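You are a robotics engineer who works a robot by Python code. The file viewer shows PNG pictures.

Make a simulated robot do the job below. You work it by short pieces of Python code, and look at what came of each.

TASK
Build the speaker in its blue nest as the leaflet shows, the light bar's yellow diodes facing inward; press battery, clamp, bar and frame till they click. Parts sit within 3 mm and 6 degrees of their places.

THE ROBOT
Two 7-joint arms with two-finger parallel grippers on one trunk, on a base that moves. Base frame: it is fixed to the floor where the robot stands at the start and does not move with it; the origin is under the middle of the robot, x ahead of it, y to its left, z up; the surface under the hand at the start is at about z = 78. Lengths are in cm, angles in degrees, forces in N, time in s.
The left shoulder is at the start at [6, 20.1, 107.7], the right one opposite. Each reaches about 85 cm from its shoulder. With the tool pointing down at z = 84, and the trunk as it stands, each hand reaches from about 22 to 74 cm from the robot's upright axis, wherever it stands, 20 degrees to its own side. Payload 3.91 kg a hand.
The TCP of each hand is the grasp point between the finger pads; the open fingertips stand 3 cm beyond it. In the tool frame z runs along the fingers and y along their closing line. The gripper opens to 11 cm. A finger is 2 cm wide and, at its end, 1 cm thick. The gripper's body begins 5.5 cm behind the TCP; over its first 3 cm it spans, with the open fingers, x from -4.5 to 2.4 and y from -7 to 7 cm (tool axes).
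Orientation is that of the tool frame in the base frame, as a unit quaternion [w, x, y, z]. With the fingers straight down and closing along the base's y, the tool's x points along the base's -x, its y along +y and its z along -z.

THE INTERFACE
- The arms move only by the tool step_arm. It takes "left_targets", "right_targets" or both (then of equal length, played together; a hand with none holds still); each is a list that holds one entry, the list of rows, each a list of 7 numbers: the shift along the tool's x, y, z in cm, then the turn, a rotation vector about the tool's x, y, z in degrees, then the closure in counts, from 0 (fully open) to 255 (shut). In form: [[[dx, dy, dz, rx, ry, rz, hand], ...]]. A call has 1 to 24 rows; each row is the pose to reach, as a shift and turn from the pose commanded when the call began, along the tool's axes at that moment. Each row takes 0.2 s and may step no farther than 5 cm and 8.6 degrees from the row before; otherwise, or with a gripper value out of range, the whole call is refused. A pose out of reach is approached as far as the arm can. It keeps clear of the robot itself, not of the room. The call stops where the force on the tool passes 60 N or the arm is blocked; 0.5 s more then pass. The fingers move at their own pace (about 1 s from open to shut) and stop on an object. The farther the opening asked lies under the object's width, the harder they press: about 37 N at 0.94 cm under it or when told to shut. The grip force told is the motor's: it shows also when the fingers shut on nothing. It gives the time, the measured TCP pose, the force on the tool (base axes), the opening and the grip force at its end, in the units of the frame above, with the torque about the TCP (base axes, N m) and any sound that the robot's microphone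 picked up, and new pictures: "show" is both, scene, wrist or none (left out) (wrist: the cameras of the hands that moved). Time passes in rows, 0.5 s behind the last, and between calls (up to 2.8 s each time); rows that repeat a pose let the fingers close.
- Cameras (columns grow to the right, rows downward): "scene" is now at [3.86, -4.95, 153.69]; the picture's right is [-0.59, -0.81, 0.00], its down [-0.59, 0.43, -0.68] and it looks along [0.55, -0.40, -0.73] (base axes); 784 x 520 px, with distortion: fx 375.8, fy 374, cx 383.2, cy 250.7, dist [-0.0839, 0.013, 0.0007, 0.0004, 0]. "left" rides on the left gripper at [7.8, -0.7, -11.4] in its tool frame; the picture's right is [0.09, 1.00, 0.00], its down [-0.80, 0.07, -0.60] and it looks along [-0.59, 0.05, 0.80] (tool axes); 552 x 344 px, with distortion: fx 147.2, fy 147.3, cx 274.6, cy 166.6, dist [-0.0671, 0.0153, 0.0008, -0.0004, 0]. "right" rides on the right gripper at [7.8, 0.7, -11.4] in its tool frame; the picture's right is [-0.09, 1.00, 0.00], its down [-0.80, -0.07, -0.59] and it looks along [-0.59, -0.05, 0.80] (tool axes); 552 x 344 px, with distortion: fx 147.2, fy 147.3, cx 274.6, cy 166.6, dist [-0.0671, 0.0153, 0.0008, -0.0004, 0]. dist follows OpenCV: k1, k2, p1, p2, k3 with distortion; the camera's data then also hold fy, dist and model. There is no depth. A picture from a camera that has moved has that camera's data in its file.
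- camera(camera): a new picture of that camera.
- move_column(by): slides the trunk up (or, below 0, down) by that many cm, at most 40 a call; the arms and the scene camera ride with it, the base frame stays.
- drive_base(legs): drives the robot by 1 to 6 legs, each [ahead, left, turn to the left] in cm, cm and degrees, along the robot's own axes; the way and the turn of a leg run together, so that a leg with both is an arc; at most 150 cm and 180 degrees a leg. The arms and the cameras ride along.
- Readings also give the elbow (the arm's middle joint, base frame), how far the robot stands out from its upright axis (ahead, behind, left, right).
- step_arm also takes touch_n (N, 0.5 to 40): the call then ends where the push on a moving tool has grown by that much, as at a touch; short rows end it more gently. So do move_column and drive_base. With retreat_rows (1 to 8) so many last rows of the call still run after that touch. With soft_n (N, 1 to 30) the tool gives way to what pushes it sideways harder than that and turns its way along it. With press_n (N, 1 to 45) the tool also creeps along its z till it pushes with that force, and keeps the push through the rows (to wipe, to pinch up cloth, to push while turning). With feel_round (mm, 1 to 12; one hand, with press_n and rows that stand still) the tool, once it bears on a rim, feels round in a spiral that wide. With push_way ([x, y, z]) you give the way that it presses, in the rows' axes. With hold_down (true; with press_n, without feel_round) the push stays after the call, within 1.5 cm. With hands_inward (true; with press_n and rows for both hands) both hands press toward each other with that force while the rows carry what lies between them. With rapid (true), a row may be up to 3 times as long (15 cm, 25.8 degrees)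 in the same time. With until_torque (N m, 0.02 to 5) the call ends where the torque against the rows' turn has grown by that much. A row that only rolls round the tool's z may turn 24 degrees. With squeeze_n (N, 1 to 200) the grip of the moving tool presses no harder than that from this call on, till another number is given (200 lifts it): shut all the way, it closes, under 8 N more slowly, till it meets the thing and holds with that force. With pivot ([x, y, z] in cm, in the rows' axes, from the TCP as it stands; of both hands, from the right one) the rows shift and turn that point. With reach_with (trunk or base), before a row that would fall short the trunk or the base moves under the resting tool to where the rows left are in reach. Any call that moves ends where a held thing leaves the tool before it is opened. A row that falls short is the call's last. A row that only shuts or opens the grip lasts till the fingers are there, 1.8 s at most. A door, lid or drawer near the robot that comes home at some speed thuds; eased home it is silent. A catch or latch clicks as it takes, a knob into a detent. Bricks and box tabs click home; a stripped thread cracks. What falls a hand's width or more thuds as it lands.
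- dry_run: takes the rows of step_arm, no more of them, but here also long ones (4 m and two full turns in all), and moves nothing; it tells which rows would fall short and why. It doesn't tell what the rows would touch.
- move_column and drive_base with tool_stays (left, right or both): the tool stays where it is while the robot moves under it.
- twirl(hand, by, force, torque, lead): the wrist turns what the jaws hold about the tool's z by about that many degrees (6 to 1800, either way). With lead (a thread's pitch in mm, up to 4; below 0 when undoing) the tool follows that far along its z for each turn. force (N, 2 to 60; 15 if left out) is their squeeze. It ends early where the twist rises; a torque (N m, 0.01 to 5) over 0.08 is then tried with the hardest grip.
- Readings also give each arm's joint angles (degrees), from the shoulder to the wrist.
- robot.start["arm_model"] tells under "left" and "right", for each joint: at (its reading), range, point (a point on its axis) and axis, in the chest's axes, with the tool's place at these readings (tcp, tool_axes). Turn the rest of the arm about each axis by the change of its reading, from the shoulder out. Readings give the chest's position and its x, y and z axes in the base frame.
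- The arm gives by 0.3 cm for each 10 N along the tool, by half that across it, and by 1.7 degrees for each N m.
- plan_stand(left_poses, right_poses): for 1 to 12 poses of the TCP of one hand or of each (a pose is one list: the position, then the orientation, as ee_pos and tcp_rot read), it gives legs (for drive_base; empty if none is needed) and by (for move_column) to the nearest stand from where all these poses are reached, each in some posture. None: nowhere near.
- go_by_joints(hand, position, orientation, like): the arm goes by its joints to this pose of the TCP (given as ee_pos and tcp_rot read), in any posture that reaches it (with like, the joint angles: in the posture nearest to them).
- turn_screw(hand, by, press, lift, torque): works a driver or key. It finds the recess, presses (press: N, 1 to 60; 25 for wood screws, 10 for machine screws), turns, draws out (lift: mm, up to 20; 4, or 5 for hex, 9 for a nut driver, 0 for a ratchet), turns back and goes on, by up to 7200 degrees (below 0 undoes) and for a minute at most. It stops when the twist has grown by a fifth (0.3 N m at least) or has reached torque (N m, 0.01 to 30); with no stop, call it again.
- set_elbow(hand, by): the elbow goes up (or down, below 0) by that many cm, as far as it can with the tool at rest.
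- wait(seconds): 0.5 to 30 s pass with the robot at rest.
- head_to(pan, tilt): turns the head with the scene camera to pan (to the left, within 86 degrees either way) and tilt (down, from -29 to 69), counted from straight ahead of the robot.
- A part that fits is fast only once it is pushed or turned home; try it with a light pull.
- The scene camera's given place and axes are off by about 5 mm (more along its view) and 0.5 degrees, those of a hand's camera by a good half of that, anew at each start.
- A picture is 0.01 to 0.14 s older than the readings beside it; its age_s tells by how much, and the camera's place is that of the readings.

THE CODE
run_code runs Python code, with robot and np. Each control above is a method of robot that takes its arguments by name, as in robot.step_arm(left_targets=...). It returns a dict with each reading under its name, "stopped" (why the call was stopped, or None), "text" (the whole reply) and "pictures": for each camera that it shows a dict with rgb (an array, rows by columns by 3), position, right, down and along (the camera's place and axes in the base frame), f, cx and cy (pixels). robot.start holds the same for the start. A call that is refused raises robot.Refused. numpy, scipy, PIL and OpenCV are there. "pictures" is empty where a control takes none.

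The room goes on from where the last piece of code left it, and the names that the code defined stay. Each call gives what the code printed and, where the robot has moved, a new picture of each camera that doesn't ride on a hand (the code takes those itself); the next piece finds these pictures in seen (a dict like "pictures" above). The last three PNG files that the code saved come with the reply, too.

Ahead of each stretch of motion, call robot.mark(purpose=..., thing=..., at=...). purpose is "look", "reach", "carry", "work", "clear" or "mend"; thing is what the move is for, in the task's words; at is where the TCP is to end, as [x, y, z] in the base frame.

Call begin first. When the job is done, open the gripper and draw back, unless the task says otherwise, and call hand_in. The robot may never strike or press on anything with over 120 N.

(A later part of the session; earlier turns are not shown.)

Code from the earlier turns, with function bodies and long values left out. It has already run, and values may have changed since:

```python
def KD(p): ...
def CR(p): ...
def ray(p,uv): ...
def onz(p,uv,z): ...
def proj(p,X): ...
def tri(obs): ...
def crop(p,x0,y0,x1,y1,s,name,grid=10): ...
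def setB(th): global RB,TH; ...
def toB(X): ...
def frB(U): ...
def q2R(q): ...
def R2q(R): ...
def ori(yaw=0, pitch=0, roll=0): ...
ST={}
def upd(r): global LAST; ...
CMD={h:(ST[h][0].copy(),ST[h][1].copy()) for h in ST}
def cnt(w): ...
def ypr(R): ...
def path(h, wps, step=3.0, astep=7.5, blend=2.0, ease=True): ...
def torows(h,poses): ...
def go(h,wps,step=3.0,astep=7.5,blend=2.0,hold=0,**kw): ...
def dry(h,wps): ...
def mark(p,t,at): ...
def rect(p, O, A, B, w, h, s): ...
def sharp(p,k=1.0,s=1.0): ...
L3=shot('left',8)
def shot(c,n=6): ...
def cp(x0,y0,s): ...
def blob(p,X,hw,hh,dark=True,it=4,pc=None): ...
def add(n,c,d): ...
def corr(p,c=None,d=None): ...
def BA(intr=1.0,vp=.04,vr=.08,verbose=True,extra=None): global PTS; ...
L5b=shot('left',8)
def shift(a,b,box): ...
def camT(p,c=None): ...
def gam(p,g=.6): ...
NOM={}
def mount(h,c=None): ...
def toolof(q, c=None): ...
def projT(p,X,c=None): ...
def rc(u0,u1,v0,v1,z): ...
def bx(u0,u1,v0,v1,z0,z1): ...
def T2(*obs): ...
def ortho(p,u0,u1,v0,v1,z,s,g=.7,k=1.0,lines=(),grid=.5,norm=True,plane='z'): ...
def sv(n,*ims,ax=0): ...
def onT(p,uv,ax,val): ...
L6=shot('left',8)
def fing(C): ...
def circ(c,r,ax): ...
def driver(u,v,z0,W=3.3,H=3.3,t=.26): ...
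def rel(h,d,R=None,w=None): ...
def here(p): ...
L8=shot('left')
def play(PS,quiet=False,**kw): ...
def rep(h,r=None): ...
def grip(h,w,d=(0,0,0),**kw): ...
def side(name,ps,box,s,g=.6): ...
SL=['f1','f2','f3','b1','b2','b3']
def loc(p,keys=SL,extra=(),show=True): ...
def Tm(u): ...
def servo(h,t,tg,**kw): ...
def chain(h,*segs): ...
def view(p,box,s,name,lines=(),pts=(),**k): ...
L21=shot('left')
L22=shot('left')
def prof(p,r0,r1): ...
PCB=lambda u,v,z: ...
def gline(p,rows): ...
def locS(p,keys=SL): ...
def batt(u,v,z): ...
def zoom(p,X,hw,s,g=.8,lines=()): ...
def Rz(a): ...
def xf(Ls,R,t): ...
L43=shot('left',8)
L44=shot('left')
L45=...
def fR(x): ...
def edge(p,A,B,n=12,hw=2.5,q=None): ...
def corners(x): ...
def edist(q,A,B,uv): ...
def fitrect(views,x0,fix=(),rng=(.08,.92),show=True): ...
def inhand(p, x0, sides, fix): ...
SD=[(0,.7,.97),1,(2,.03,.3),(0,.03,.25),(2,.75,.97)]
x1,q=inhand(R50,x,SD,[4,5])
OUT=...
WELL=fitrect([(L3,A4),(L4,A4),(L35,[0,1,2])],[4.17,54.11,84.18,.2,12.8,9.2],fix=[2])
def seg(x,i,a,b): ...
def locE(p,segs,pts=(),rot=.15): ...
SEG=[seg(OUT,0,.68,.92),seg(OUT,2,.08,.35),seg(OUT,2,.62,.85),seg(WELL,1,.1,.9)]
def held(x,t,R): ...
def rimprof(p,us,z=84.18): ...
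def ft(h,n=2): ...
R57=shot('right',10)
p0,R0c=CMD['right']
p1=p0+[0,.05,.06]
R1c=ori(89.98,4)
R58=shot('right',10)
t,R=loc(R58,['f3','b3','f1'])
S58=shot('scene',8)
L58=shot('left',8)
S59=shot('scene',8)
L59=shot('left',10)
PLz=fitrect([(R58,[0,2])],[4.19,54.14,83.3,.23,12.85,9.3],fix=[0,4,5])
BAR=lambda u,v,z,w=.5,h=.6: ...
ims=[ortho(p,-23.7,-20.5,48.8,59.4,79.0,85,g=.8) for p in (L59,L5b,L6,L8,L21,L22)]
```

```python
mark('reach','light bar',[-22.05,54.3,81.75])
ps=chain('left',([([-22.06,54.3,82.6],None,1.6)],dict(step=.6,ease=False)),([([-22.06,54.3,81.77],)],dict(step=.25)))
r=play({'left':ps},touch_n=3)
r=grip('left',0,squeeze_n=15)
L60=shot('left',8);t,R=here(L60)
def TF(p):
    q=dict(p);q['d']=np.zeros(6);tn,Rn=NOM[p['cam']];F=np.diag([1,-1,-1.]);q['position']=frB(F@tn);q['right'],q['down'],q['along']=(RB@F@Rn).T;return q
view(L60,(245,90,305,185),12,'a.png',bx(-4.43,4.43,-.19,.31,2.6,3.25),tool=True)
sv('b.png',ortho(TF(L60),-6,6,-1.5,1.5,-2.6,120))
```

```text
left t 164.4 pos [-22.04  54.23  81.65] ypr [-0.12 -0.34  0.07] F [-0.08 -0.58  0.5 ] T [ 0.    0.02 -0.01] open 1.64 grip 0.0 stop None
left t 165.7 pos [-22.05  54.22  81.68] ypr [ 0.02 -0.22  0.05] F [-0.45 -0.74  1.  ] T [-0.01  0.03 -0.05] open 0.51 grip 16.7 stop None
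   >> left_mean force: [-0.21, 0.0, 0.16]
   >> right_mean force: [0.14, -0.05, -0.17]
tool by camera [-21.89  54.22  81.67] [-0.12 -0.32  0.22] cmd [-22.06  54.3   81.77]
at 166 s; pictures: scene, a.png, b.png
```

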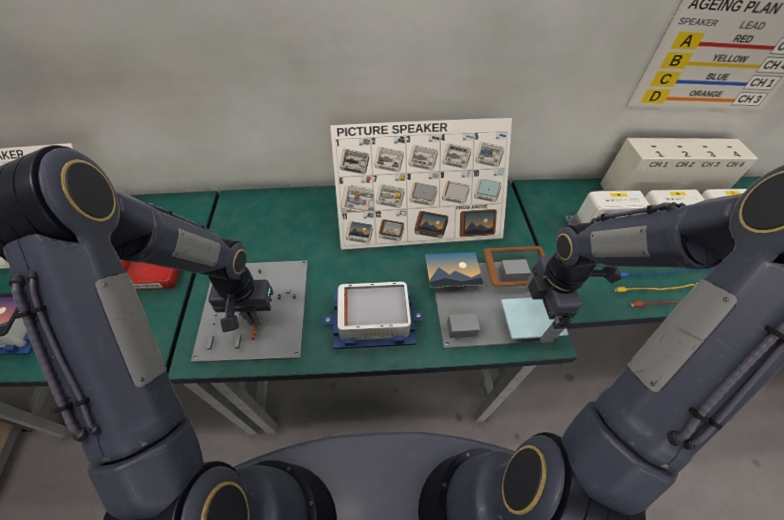

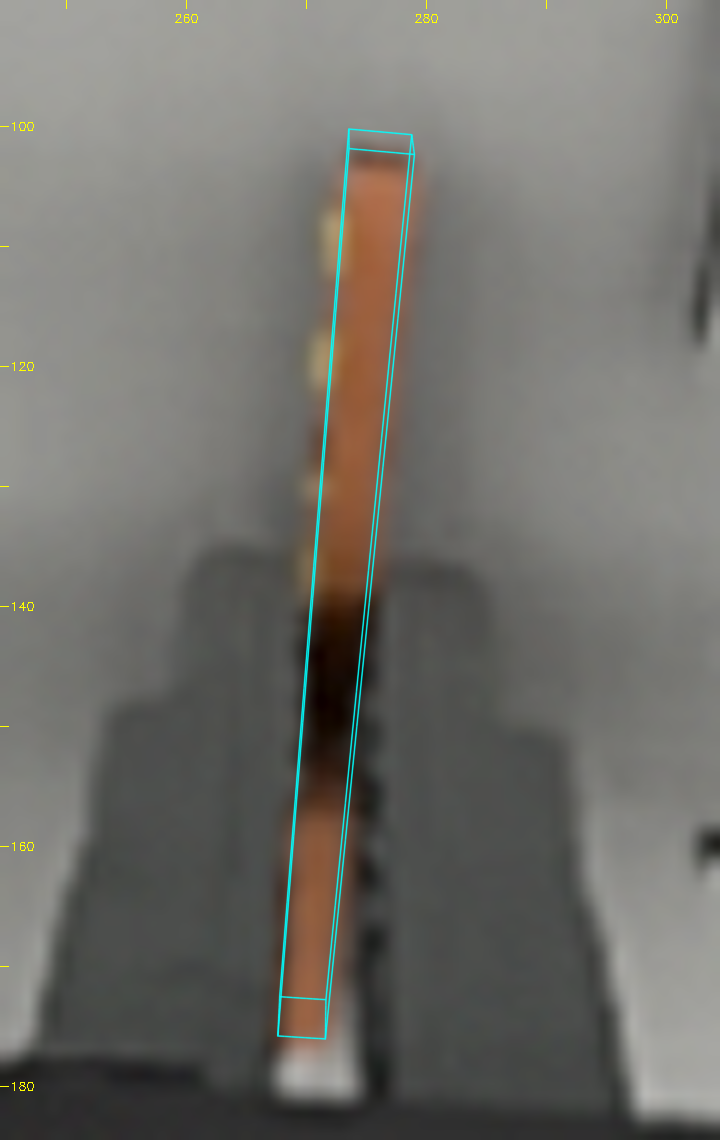

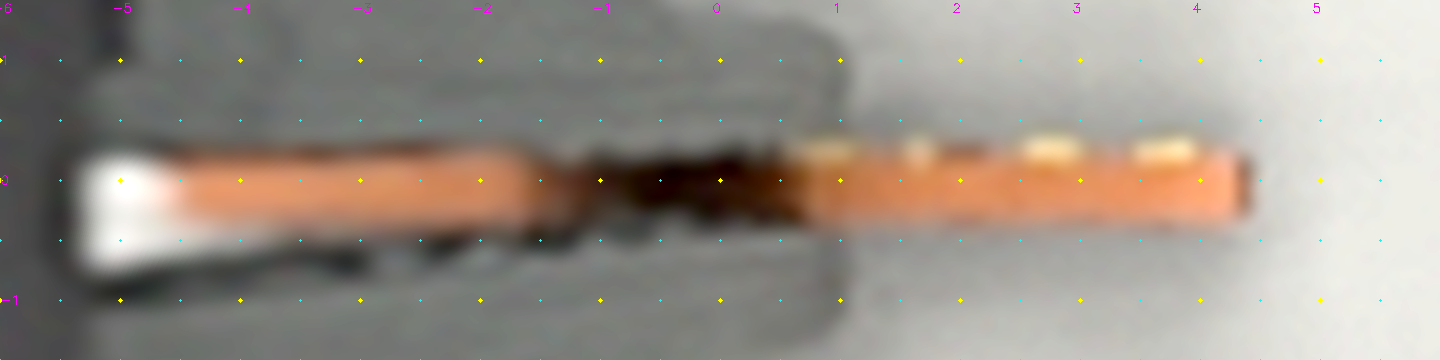

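```python
mark('carry','light bar',[-1.88,54.0,87.2])
wps=[([-21.8,54.3,86.5],),([-16,54.2,90.2],),([-1.9,54.05,90.2],ori(.25)),([-1.9,54.05,88.6],)]
ps=chain('left',(wps,dict(step=2.4,blend=1.5)),([([-1.9,54.05,87.85],)],dict(step=.25)))
r=play({'left':ps})
L61=shot('left',10);t,R=loc(L61,['f1','f2','f3','b1','b2','b3'])
BH=np.array([[4.3,.34,3.25],[4.3,-.22,3.25],[-4.55,-.22,3.25],[-4.55,.34,3.25]])
print(t+BH@R.T,corners(WELL))
WL=[np.r_[corners(WELL),corners(WELL)[:1]].tolist()]
view(L61,(235,80,315,190),11,'a.png',WL,pts=[PTS[k] for k in SL],g=.9)
sv('b.png',ortho(TF(L60),-6,6,-1.5,1.5,-2.6,120),ortho(TF(L61),-6,6,-1.5,1.5,-2.6,120))
```

```text
left t 169.6 pos [-1.94 54.06 87.89] ypr [ 0.02 -0.22  0.05] F [ 0.63  0.05 -0.8 ] T [0.02 0.03 0.01] open 0.51 grip 17.4 stop None
loc ['f1', 'f2', 'f3', 'b3'] res 0.18 d [ 0.02 -0.04  0.11  0.02 -0.02  0.04]
tool by camera [-1.9  53.96 87.71] [-0.1  -0.34  0.18] cmd [-1.9  54.05 87.85]
[[-2.23 49.64 84.49]
 [-1.67 49.64 84.49]
 [-1.66 58.49 84.44]
 [-2.22 58.49 84.44]] [[-2.24 49.47 84.18]
 [10.66 49.52 84.18]
 [10.62 58.82 84.18]
 [-2.28 58.77 84.18]]
at 170 s; pictures: scene, a.png, b.png
```

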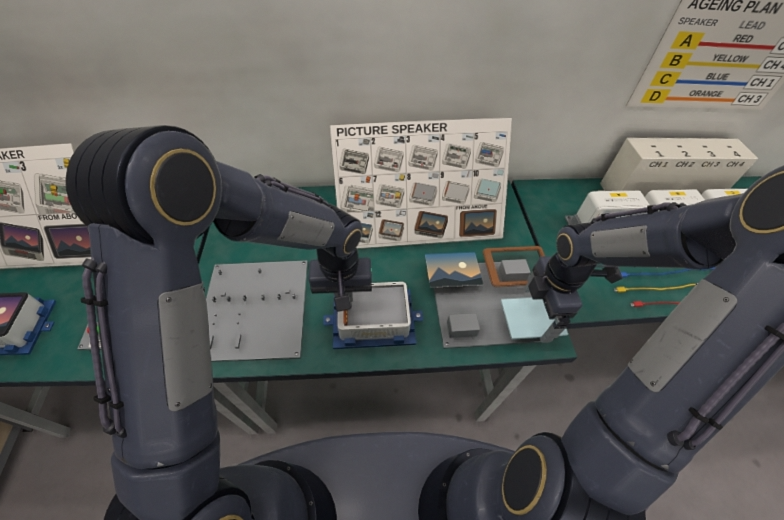

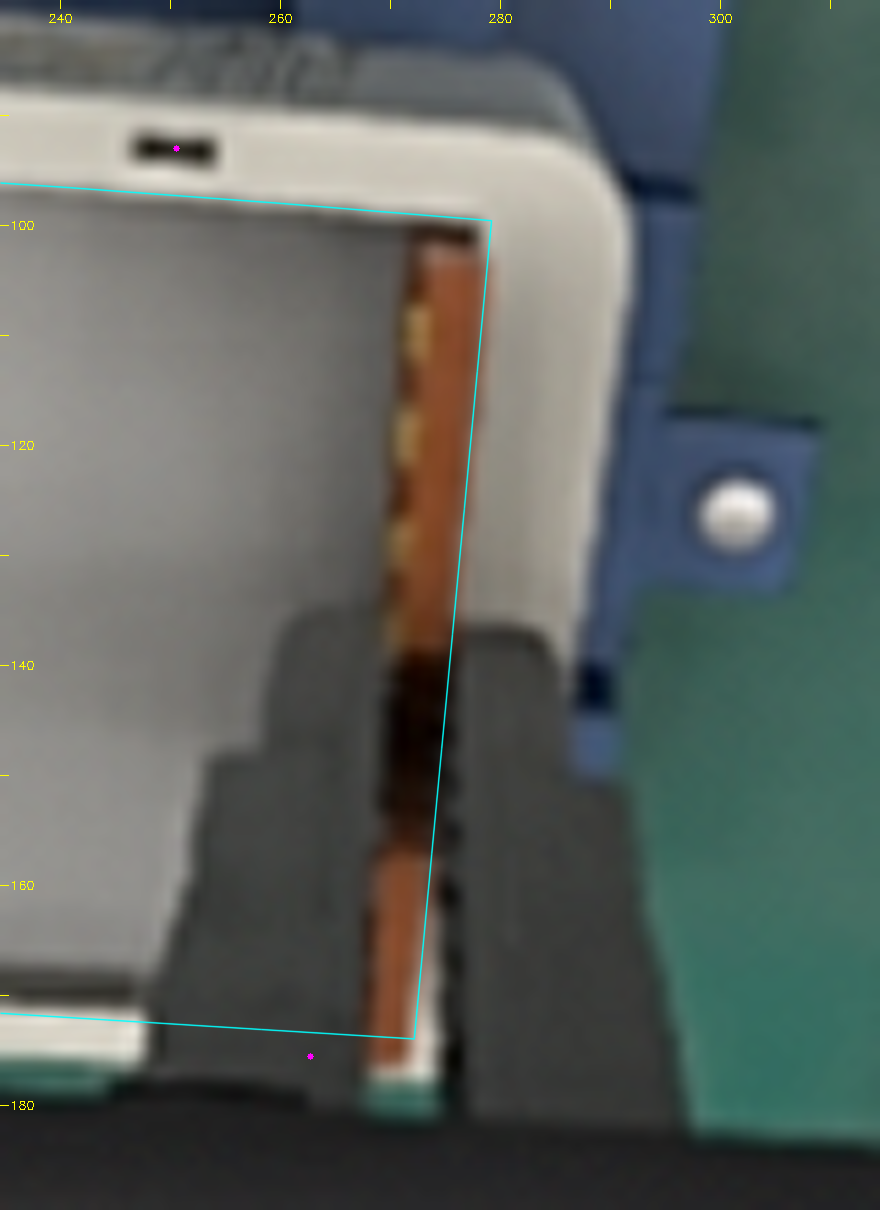

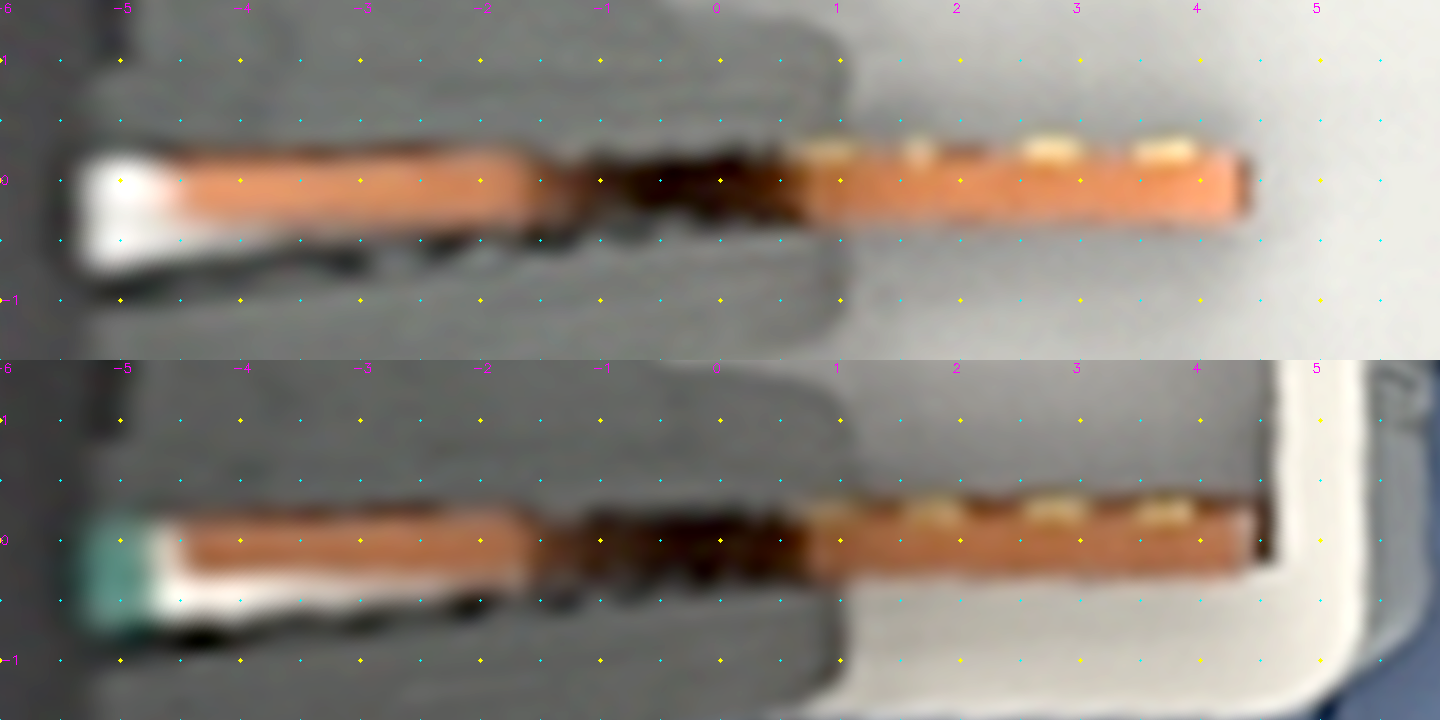

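```python
r=go('left',[([-1.77,54.11,87.72],ori(.35)),([-1.77,54.11,87.22],)],step=.08,blend=.03,touch_n=2.5)
L62=shot('left',10);t,R=loc(L62,['f1','f2','f3','b3'])
print(t+BH@R.T)
view(L62,(235,80,315,190),11,'a.png',pts=[PTS[k] for k in SL],g=.9)
```

```text
left t 171.8 pos [-1.7  54.01 87.33] ypr [ 0.47 -0.25 -0.07] F [-0.11 -0.26 -0.9 ] T [ 0.02 -0.04 -0.01] open 0.51 grip 16.5 stop None
loc ['f1', 'f2', 'f3'] res 0.2 d [ 0.07 -0.05  0.1   0.    0.06 -0.07]
tool by camera [-1.69 53.95 87.16] [ 0.42 -0.42  0.11] cmd [-1.77 54.11 87.22]
[[-1.99 49.62 83.94]
 [-1.43 49.62 83.94]
 [-1.5  58.47 83.88]
 [-2.06 58.47 83.88]]
at 172 s; pictures: scene, a.png
```

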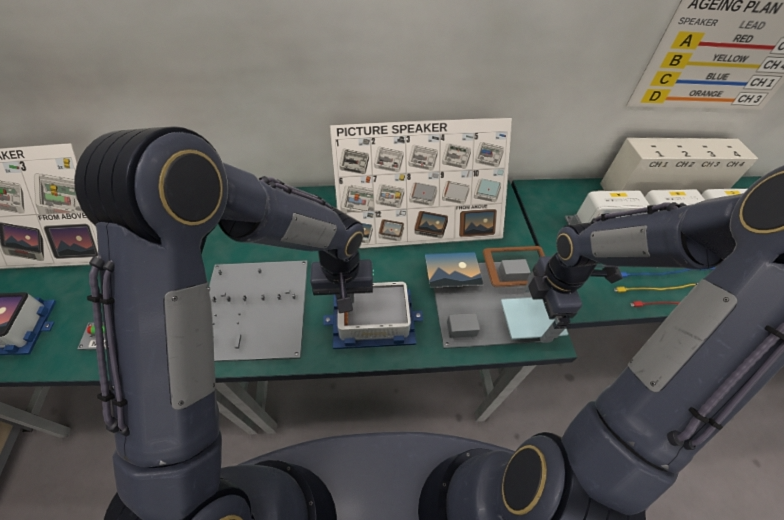

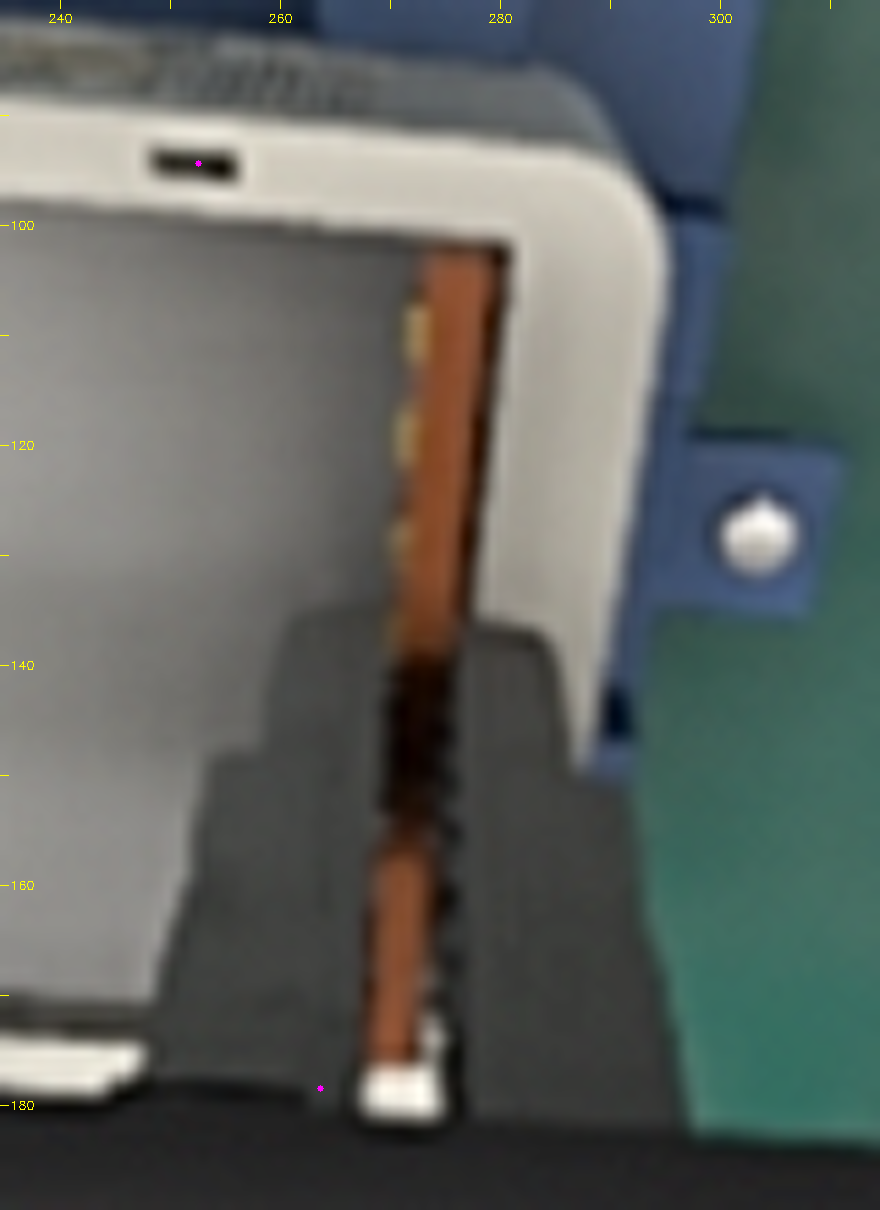

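```python
r=go('left',[([-1.9,54.19,87.2],)],step=.05,hold=1,touch_n=3)
L63=shot('left',6)
r=play({'left':[(CMD['left'][0],CMD['left'][1],cnt(1.3))]})
L64=shot('left',10);t,R=loc(L64,['f1','f2','f3']);S64=shot('scene',8)
side('a.png',[L63,L64],(250,85,305,190),11,g=.9)
sv('b.png',ortho(L64,-3.5,0,48.5,59.7,84.1,90,g=.8),ortho(S64,-3.5,0,48.5,59.7,84.1,90,g=.8),ax=1)
```

```text
left t 173.2 pos [-1.7  54.23 87.41] ypr [ 0.47 -0.22  0.05] F [-0.09 -0.04 -0.2 ] T [-0.01 -0.02 -0.02] open 0.51 grip 16.5 stop None
left t 174.4 pos [-1.8  54.16 87.32] ypr [ 0.47 -0.38 -0.16] F [ 0.67 -0.04  0.5 ] T [ 0.02  0.04 -0.01] open 1.51 grip 0.0 stop None
   >> left_mean force: [0.11, 0.05, -0.33]
   >> right_mean force: [0.05, 0.07, -0.24]
loc ['f1', 'f2', 'f3'] res 0.06 d [ 0.06 -0.09  0.03  0.01  0.03 -0.01]
tool by camera [-1.85 54.05 87.14] [ 0.53 -0.49  0.04] cmd [-1.9  54.19 87.2 ]
at 174 s; pictures: scene, a.png, b.png
```

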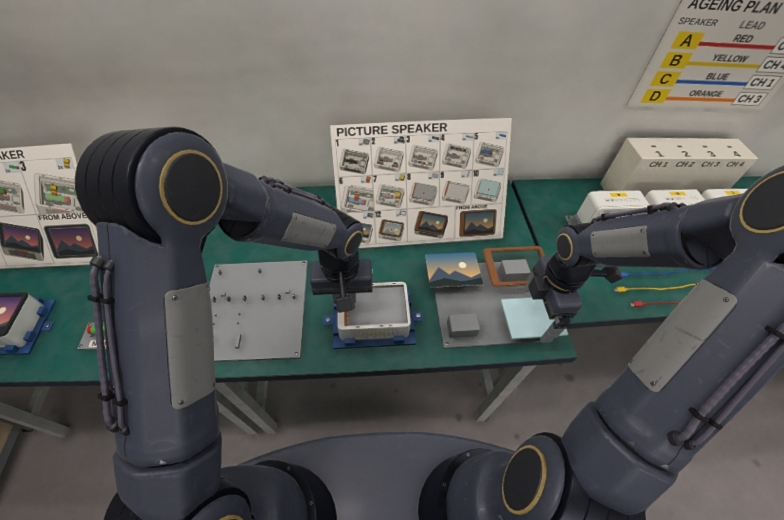

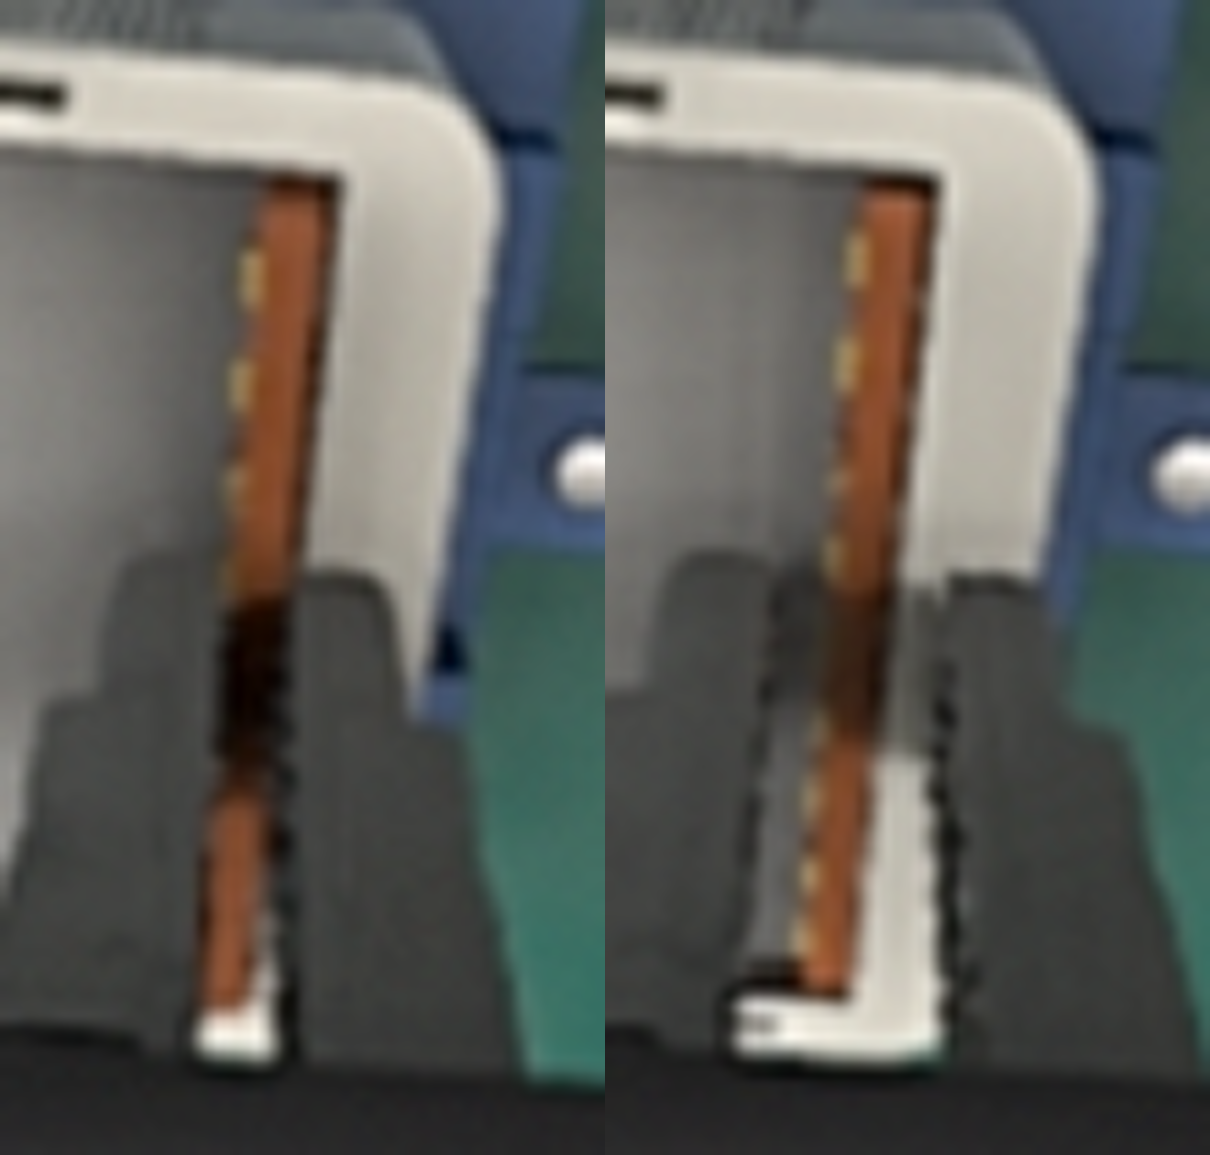

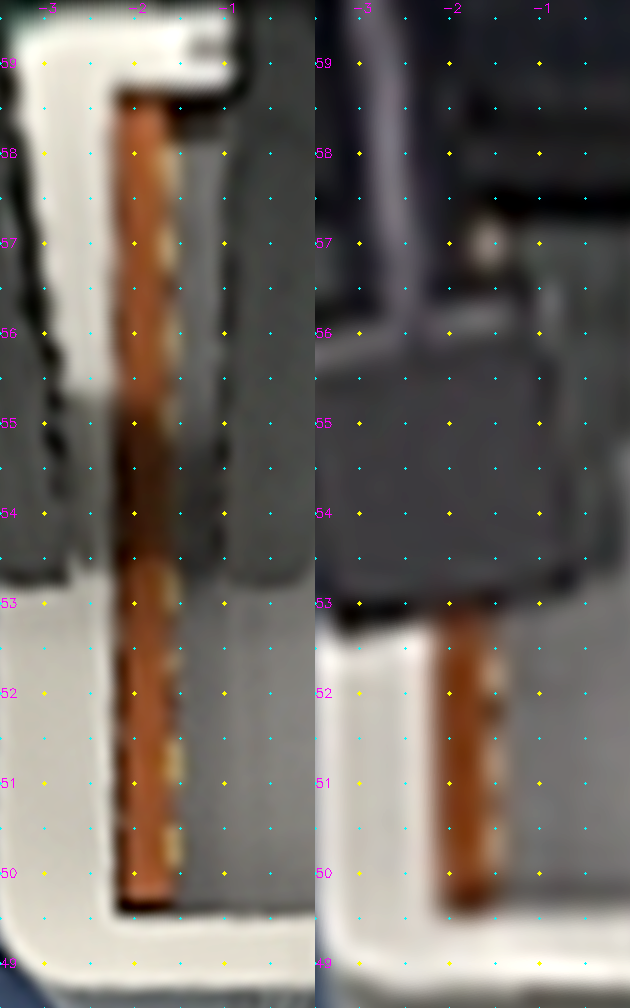

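```python
mark('work','light bar',[-1.15,54.15,87.0])
R0c=CMD['left'][1]
r=play({'left':[(np.array([-1.7,54.2,87.7]),R0c,cnt(1.3)),(np.array([-1.3,54.22,87.8]),R0c,255),(np.array([-1.2,54.24,87.7]),R0c,255),(np.array([-1.2,54.24,87.55]),R0c,255)]},squeeze_n=200)
r=go('left',[([-1.2,54.24,86.5],)],step=.1,touch_n=15)
L65=shot('left',10);t,R=loc(L65,['f1','f2','f3'])
side('a.png',[L64,L65],(250,85,305,190),11,g=.9)
```

```text
left t 175.6 pos [-1.09 54.23 87.59] ypr [ 0.47 -0.38 -0.16] F [-0.53  0.21  0.3 ] T [ 0.04 -0.04  0.  ] open 0.0 grip 28.1 stop None
left t 178.8 pos [-1.06 54.33 87.15] ypr [ 0.47 -0.38 -0.16] F [-0.59  1.38  2.1 ] T [0.09 0.   0.01] open 0.0 grip 28.0 stop stopped in row 12 (left hand): the force on the tool changed by as much as was asked; the commanded pose now lies on the row's line, as far along as the tool got
   >> heard: snap
loc ['f1', 'f2', 'f3'] res 0.17 d [ 0.13  0.06 -0.04 -0.    0.05 -0.05]
tool by camera [-1.1  54.2  87.01] [ 0.51 -0.55 -0.13] cmd [-1.2  54.24 87.15]
at 179 s; pictures: scene, a.png
```

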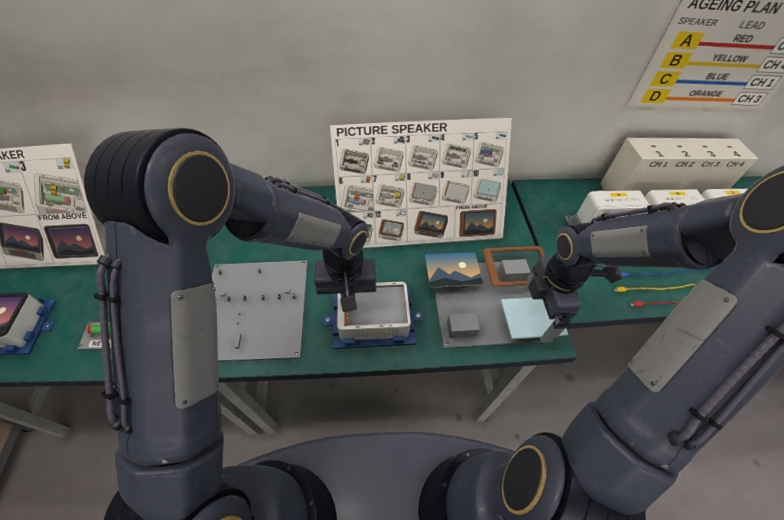

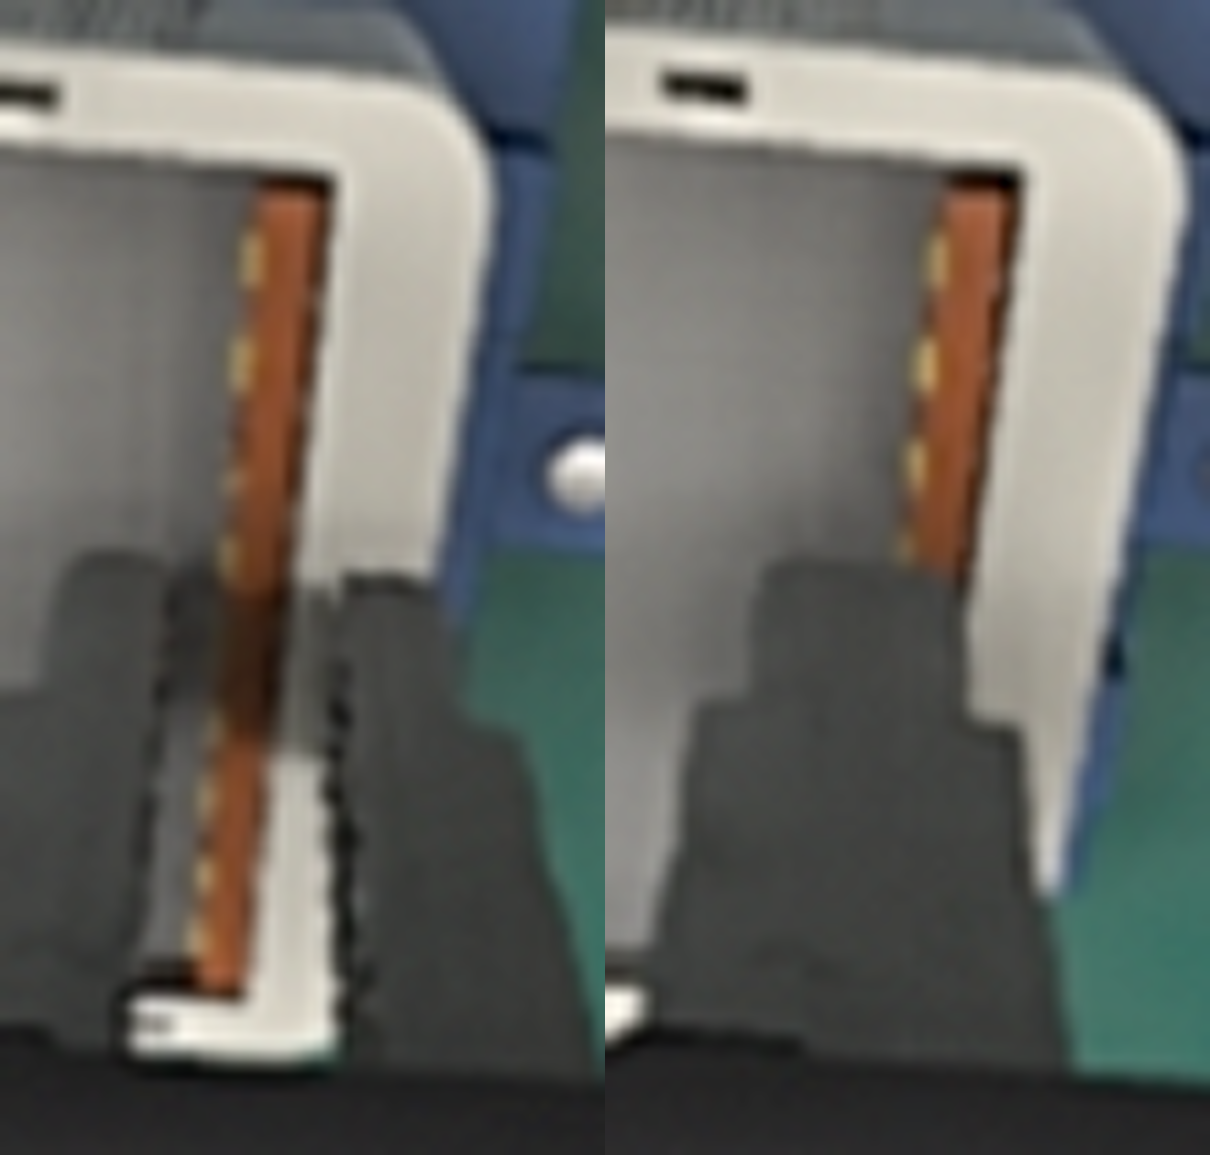

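```python
mark('clear','light bar',[-16,56,91])
r=go('left',[([-1.4,54.3,89.5],None,1),([-16,56,91],ori(0),8)],step=3,blend=1.2)
L66=shot('left',8);t,R=loc(L66);R66=shot('right',8);t,R=here(R66);rep('right')
xg,q=inhand(R66,[0,0,-4.1,0,12.2,9.3],[(0,.6,.97),1,(2,.03,.4),(0,.03,.2),(2,.8,.97)],[4,5])
print(held(xg,t,R).mean(0))
view(q,(190,55,360,195),8,'a.png',[np.r_[corners(xg),corners(xg)[:1]].tolist()]);view(L66,(30,50,230,160),7,'b.png',g=.9)
```

```text
left t 180.6 pos [-15.92  56.04  90.98] ypr [ 0.02 -0.27  0.41] F [-1.27 -0.33 -1.  ] T [0.05 0.01 0.  ] open 7.98 grip 0.0 stop None
loc ['f1', 'f2', 'f3', 'b1', 'b2', 'b3'] res 0.51 d [ 0.01  0.05  0.01 -0.09  0.02 -0.08]
tool by camera [-16.    55.93  90.83] [ 0.19 -0.24  0.49] cmd [-16.  56.  91.]
tool by camera [37.81 50.01 87.03] [89.87 -0.1   0.16] cmd [37.95 50.3  87.2 ]
right t 180.6 pos [37.78 49.93 87.16] ypr [89.79  0.06 -0.1 ] F [-0.07  0.41  0.5 ] T [-0.02  0.    0.01] open 10.64 grip 0.1 stop None
rect [-0.03  0.34 -4.65  0.28 12.2   9.3 ] rms 0.09
[37.79 50.37 82.38]
at 181 s; pictures: scene, a.png, b.png
```

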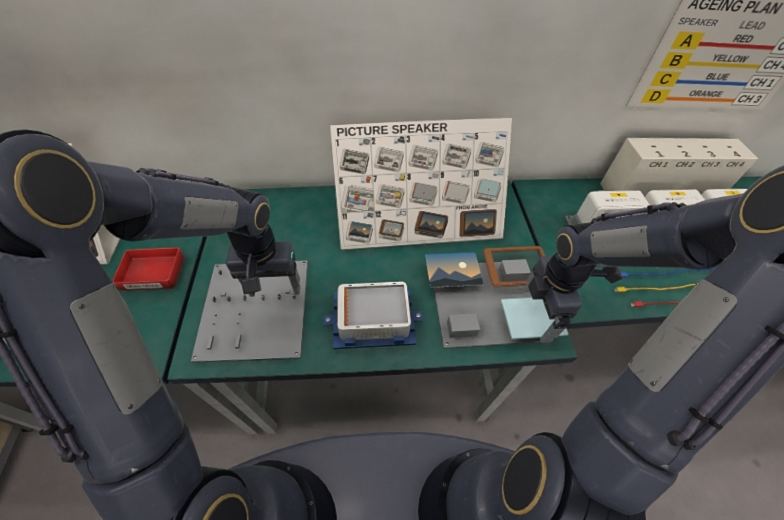

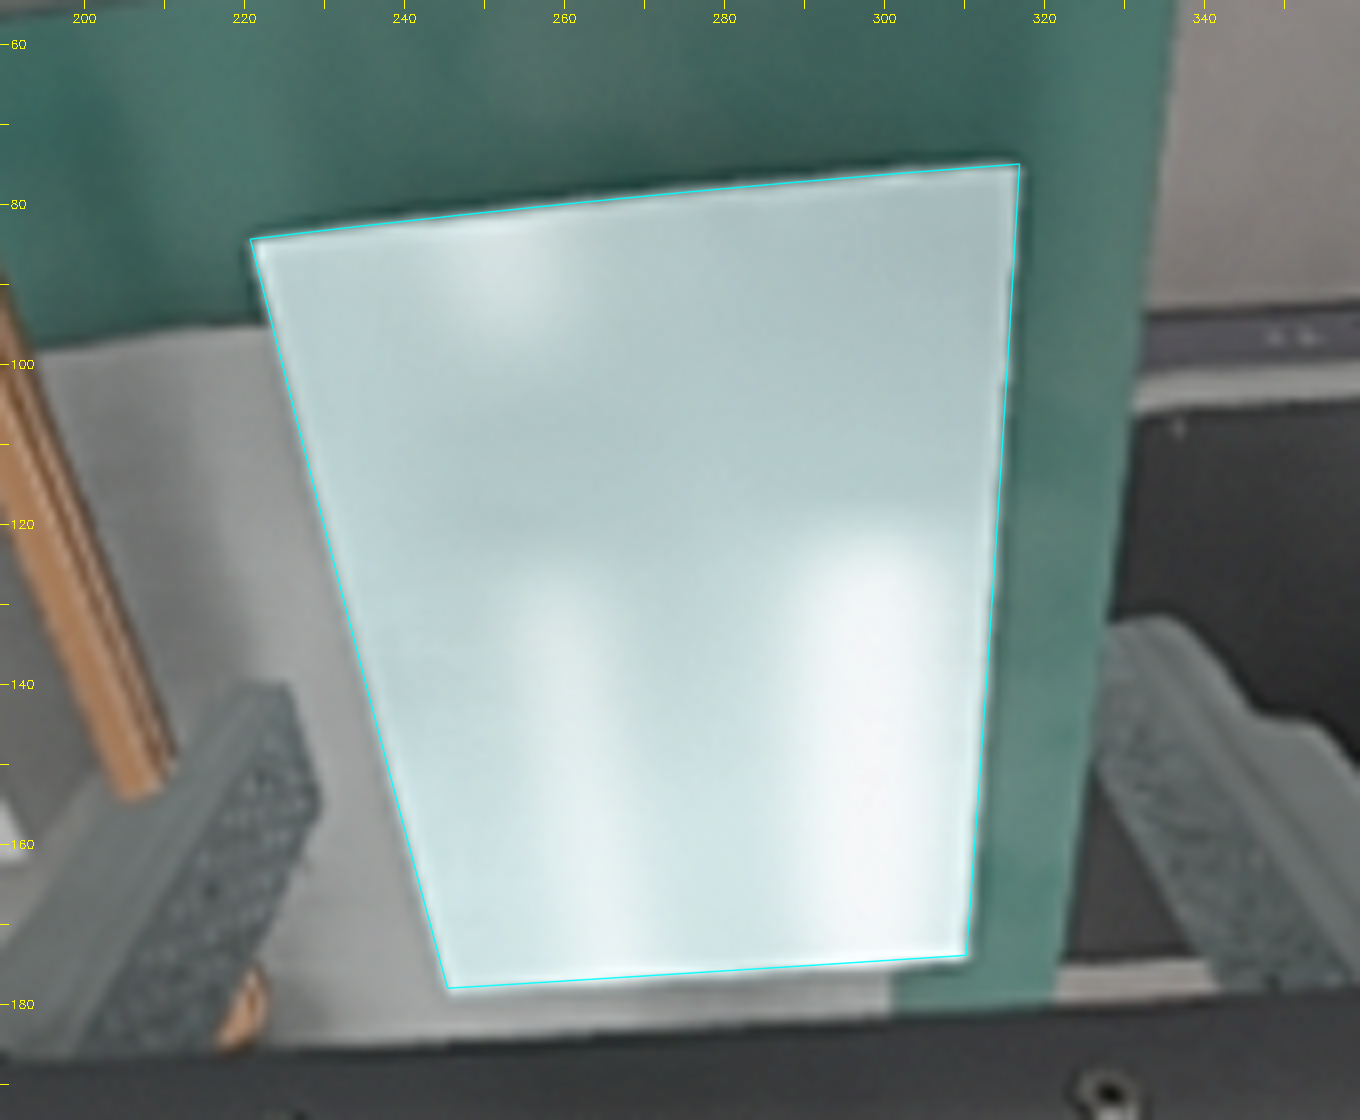

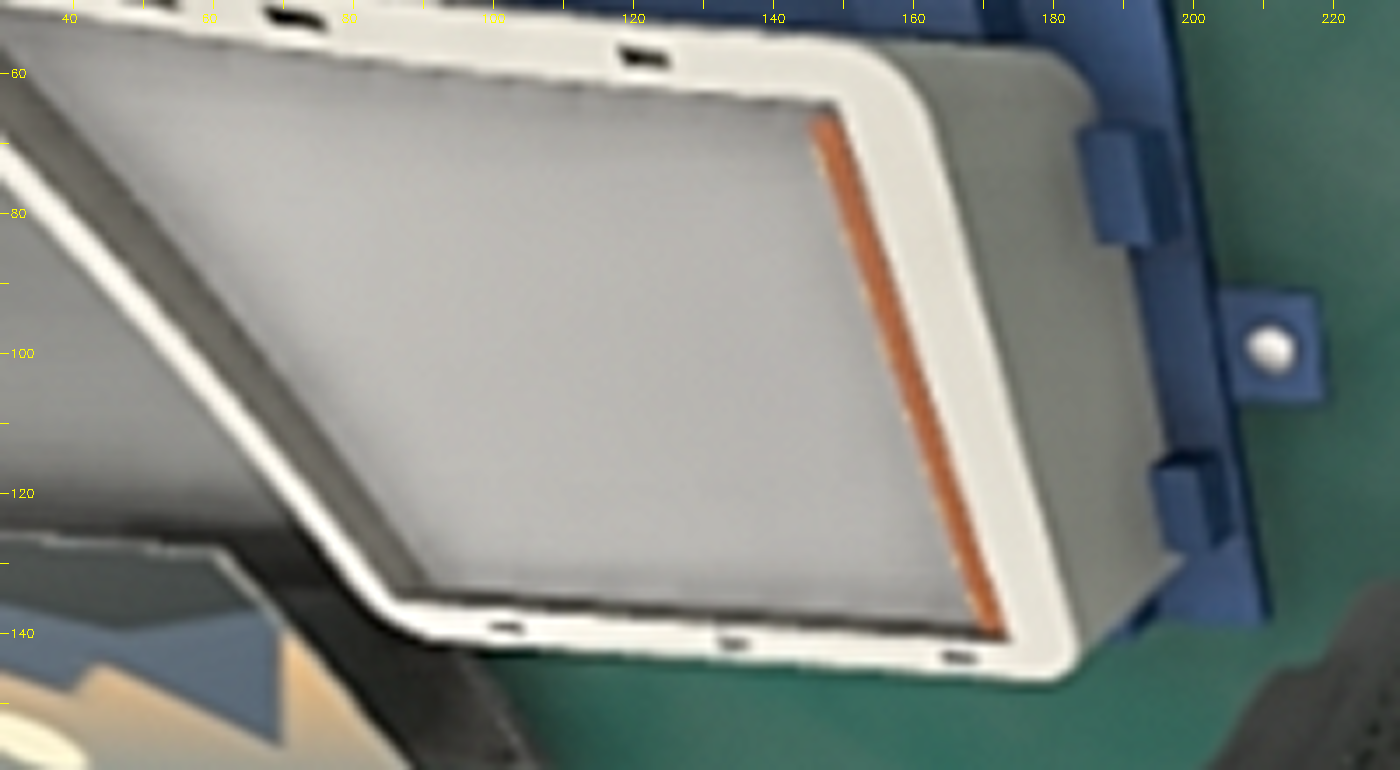

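```python
import inspect
p=shot('right',1); s=shot('scene',1)
from PIL import Image
Image.fromarray(p['rgb']).resize((1104,688)).save('r.png')
Image.fromarray(s['rgb']).resize((1568,1040)).save('s.png')
print(CMD['right'],ST['right'] if 'right' in ST else None)
```

```text
(array([37.95, 50.3 , 87.2 ]), array([[ 1.,  0.,  0.],
       [ 0., -1.,  0.],
       [ 0.,  0., -1.]])) (array([37.78, 49.93, 87.16]), array([[ 1., -0., -0.],
       [-0., -1., -0.],
       [-0.,  0., -1.]]))
at 181 s; pictures: r.png, s.png
```

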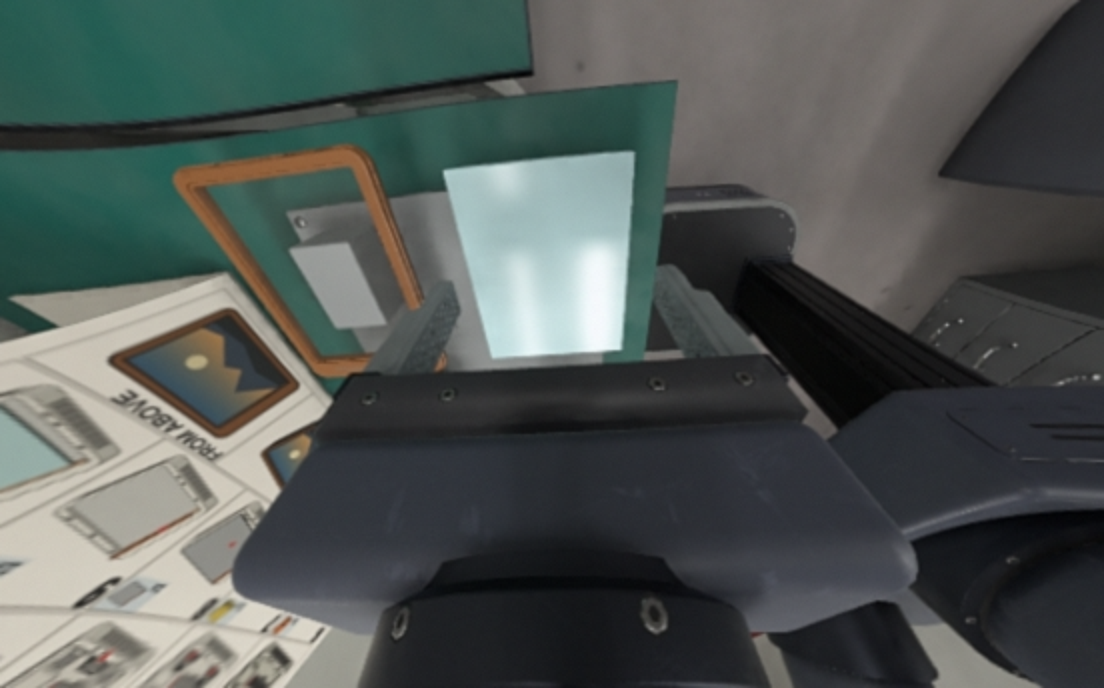

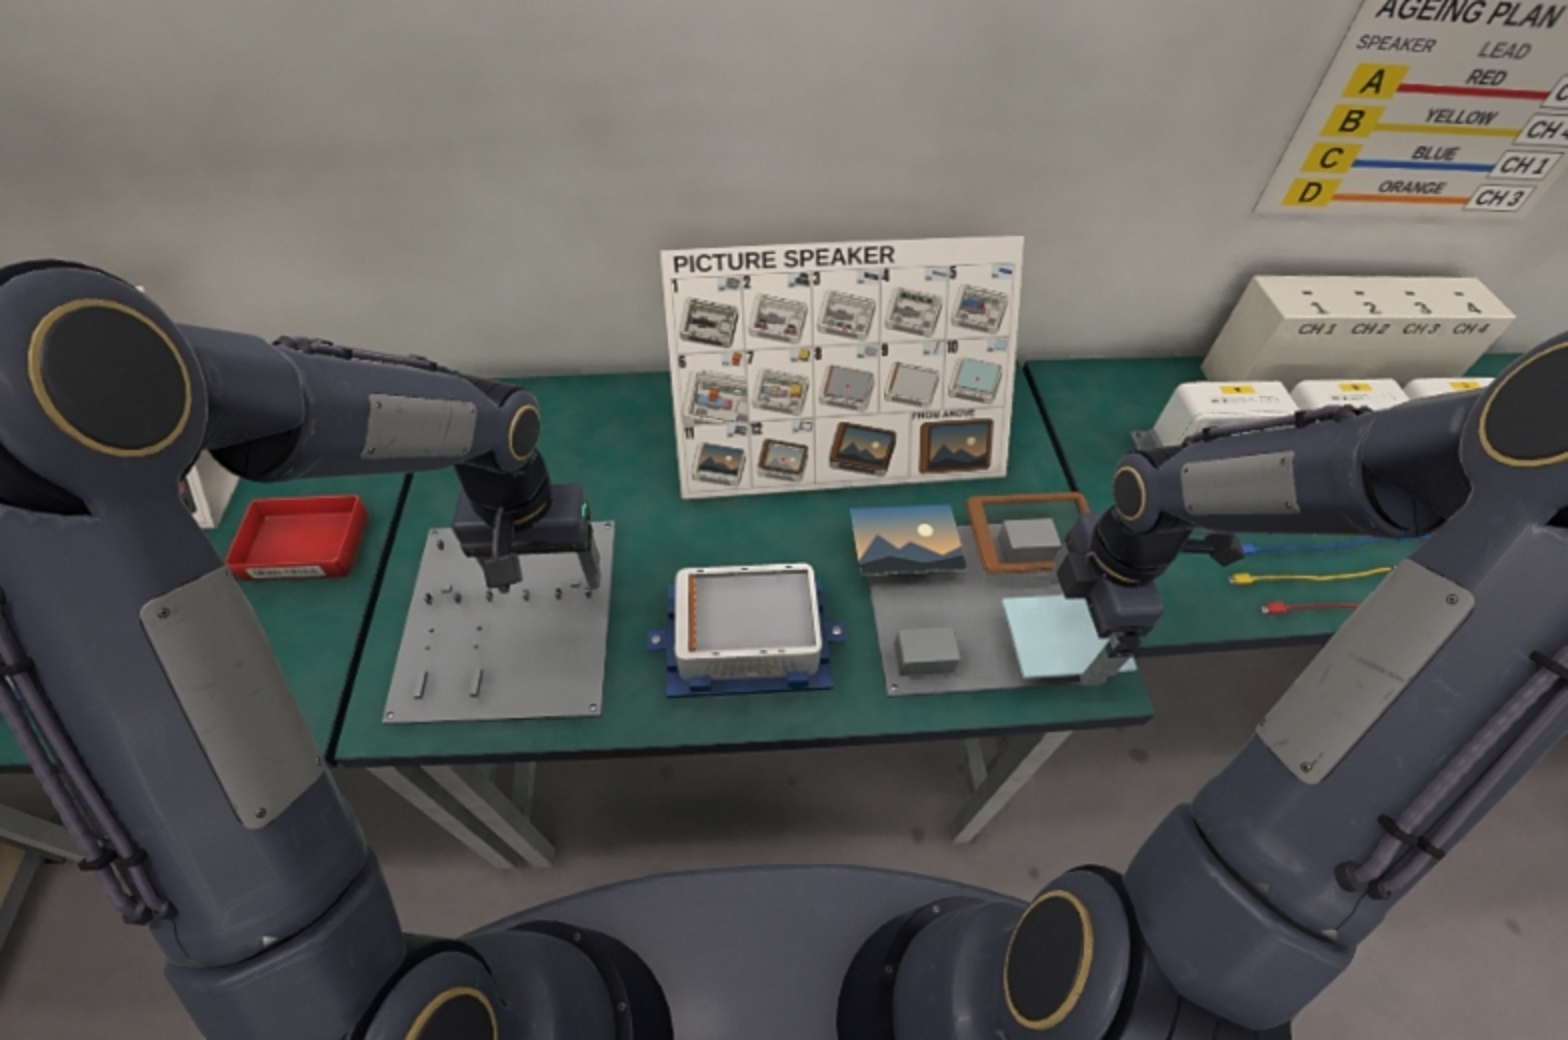

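```python
print(SD,SEG,WELL,OUT,PTS)
pg0=shot('right',4)
x,q=inhand(pg0,[0,.34,-4.65,.28,12.2,9.3],SD,[4,5])
```

```text
[(0, 0.7, 0.97), 1, (2, 0.03, 0.3), (0, 0.03, 0.25), (2, 0.75, 0.97)] [(array([ 6.48, 48.75, 84.18]), array([10.03, 48.76, 84.18])), (array([ 9.99, 59.56, 84.18]), array([ 5.99, 59.55, 84.18])), (array([ 2.  , 59.53, 84.18]), array([-1.41, 59.52, 84.18])), (array([10.65, 50.45, 84.18]), array([10.62, 57.89, 84.18]))] [ 4.19 54.14 84.18  0.23 12.9   9.3 ] [ 3.79 54.14 84.18  0.22 14.81 10.8 ] {'b1': array([-1.04, 59.15, 84.18]), 'b2': array([ 3.77, 59.17, 84.18]), 'b3': array([ 8.59, 59.19, 84.19]), 'cBR': array([-11.88,  70.57,  78.47]), 'cFL': array([-34.71,  45.38,  78.55]), 'cFR': array([-11.69,  45.55,  78.34]), 'f1': array([ 0.51, 49.1 , 84.18]), 'f2': array([ 5.31, 49.12, 84.19]), 'f3': array([ 7.09, 49.13, 84.18]), 'fenL': array([ 6.76, 54.57, 80.2 ]), 'fo1': array([-17.18,  52.32,  81.38]), 'fo2': array([-19.62,  53.76,  81.19]), 'fo3': array([-18.16,  56.25,  81.25]), 'fo4': array([-15.66,  54.78,  81.29]), 'iBL': array([-2.27, 58.7 , 84.19]), 'iBR': array([10.53, 58.74, 84.18]), 'iFL': array([-2.22, 49.48, 84.18]), 'iFR': array([10.62, 49.53, 84.18]), 'lbB': array([-22.16,  58.66,  79.31]), 'lbF': array([-22.18,  49.73,  78.93]), 'pLb': array([-1.02, 57.66, 81.17]), 'pLf': array([-1.03, 57.19, 80.95]), 'pRb': array([ 8.56, 57.68, 81.26]), 'pRf': array([ 8.58, 57.17, 81.16]), 'padL': array([-0.08, 51.45, 79.84]), 'red': array([ 5.49, 54.53, 81.2 ]), 'sL': array([-6.26, 54.06, 78.45]), 'sR': array([13.83, 54.15, 78.5 ]), 'tBR': array([-12.65,  69.76,  78.53]), 'tFL': array([-33.84,  46.13,  78.7 ]), 'tFR': array([-12.55,  46.34,  78.43]), 'tab1': array([-7.25, 52.9 , 77.99]), 'tab2': array([-7.26, 55.26, 78.19])}
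rect [-0.03  0.34 -4.64  0.27 12.2   9.3 ] rms 0.09
at 181 s; pictures: none, as the robot has not moved
```

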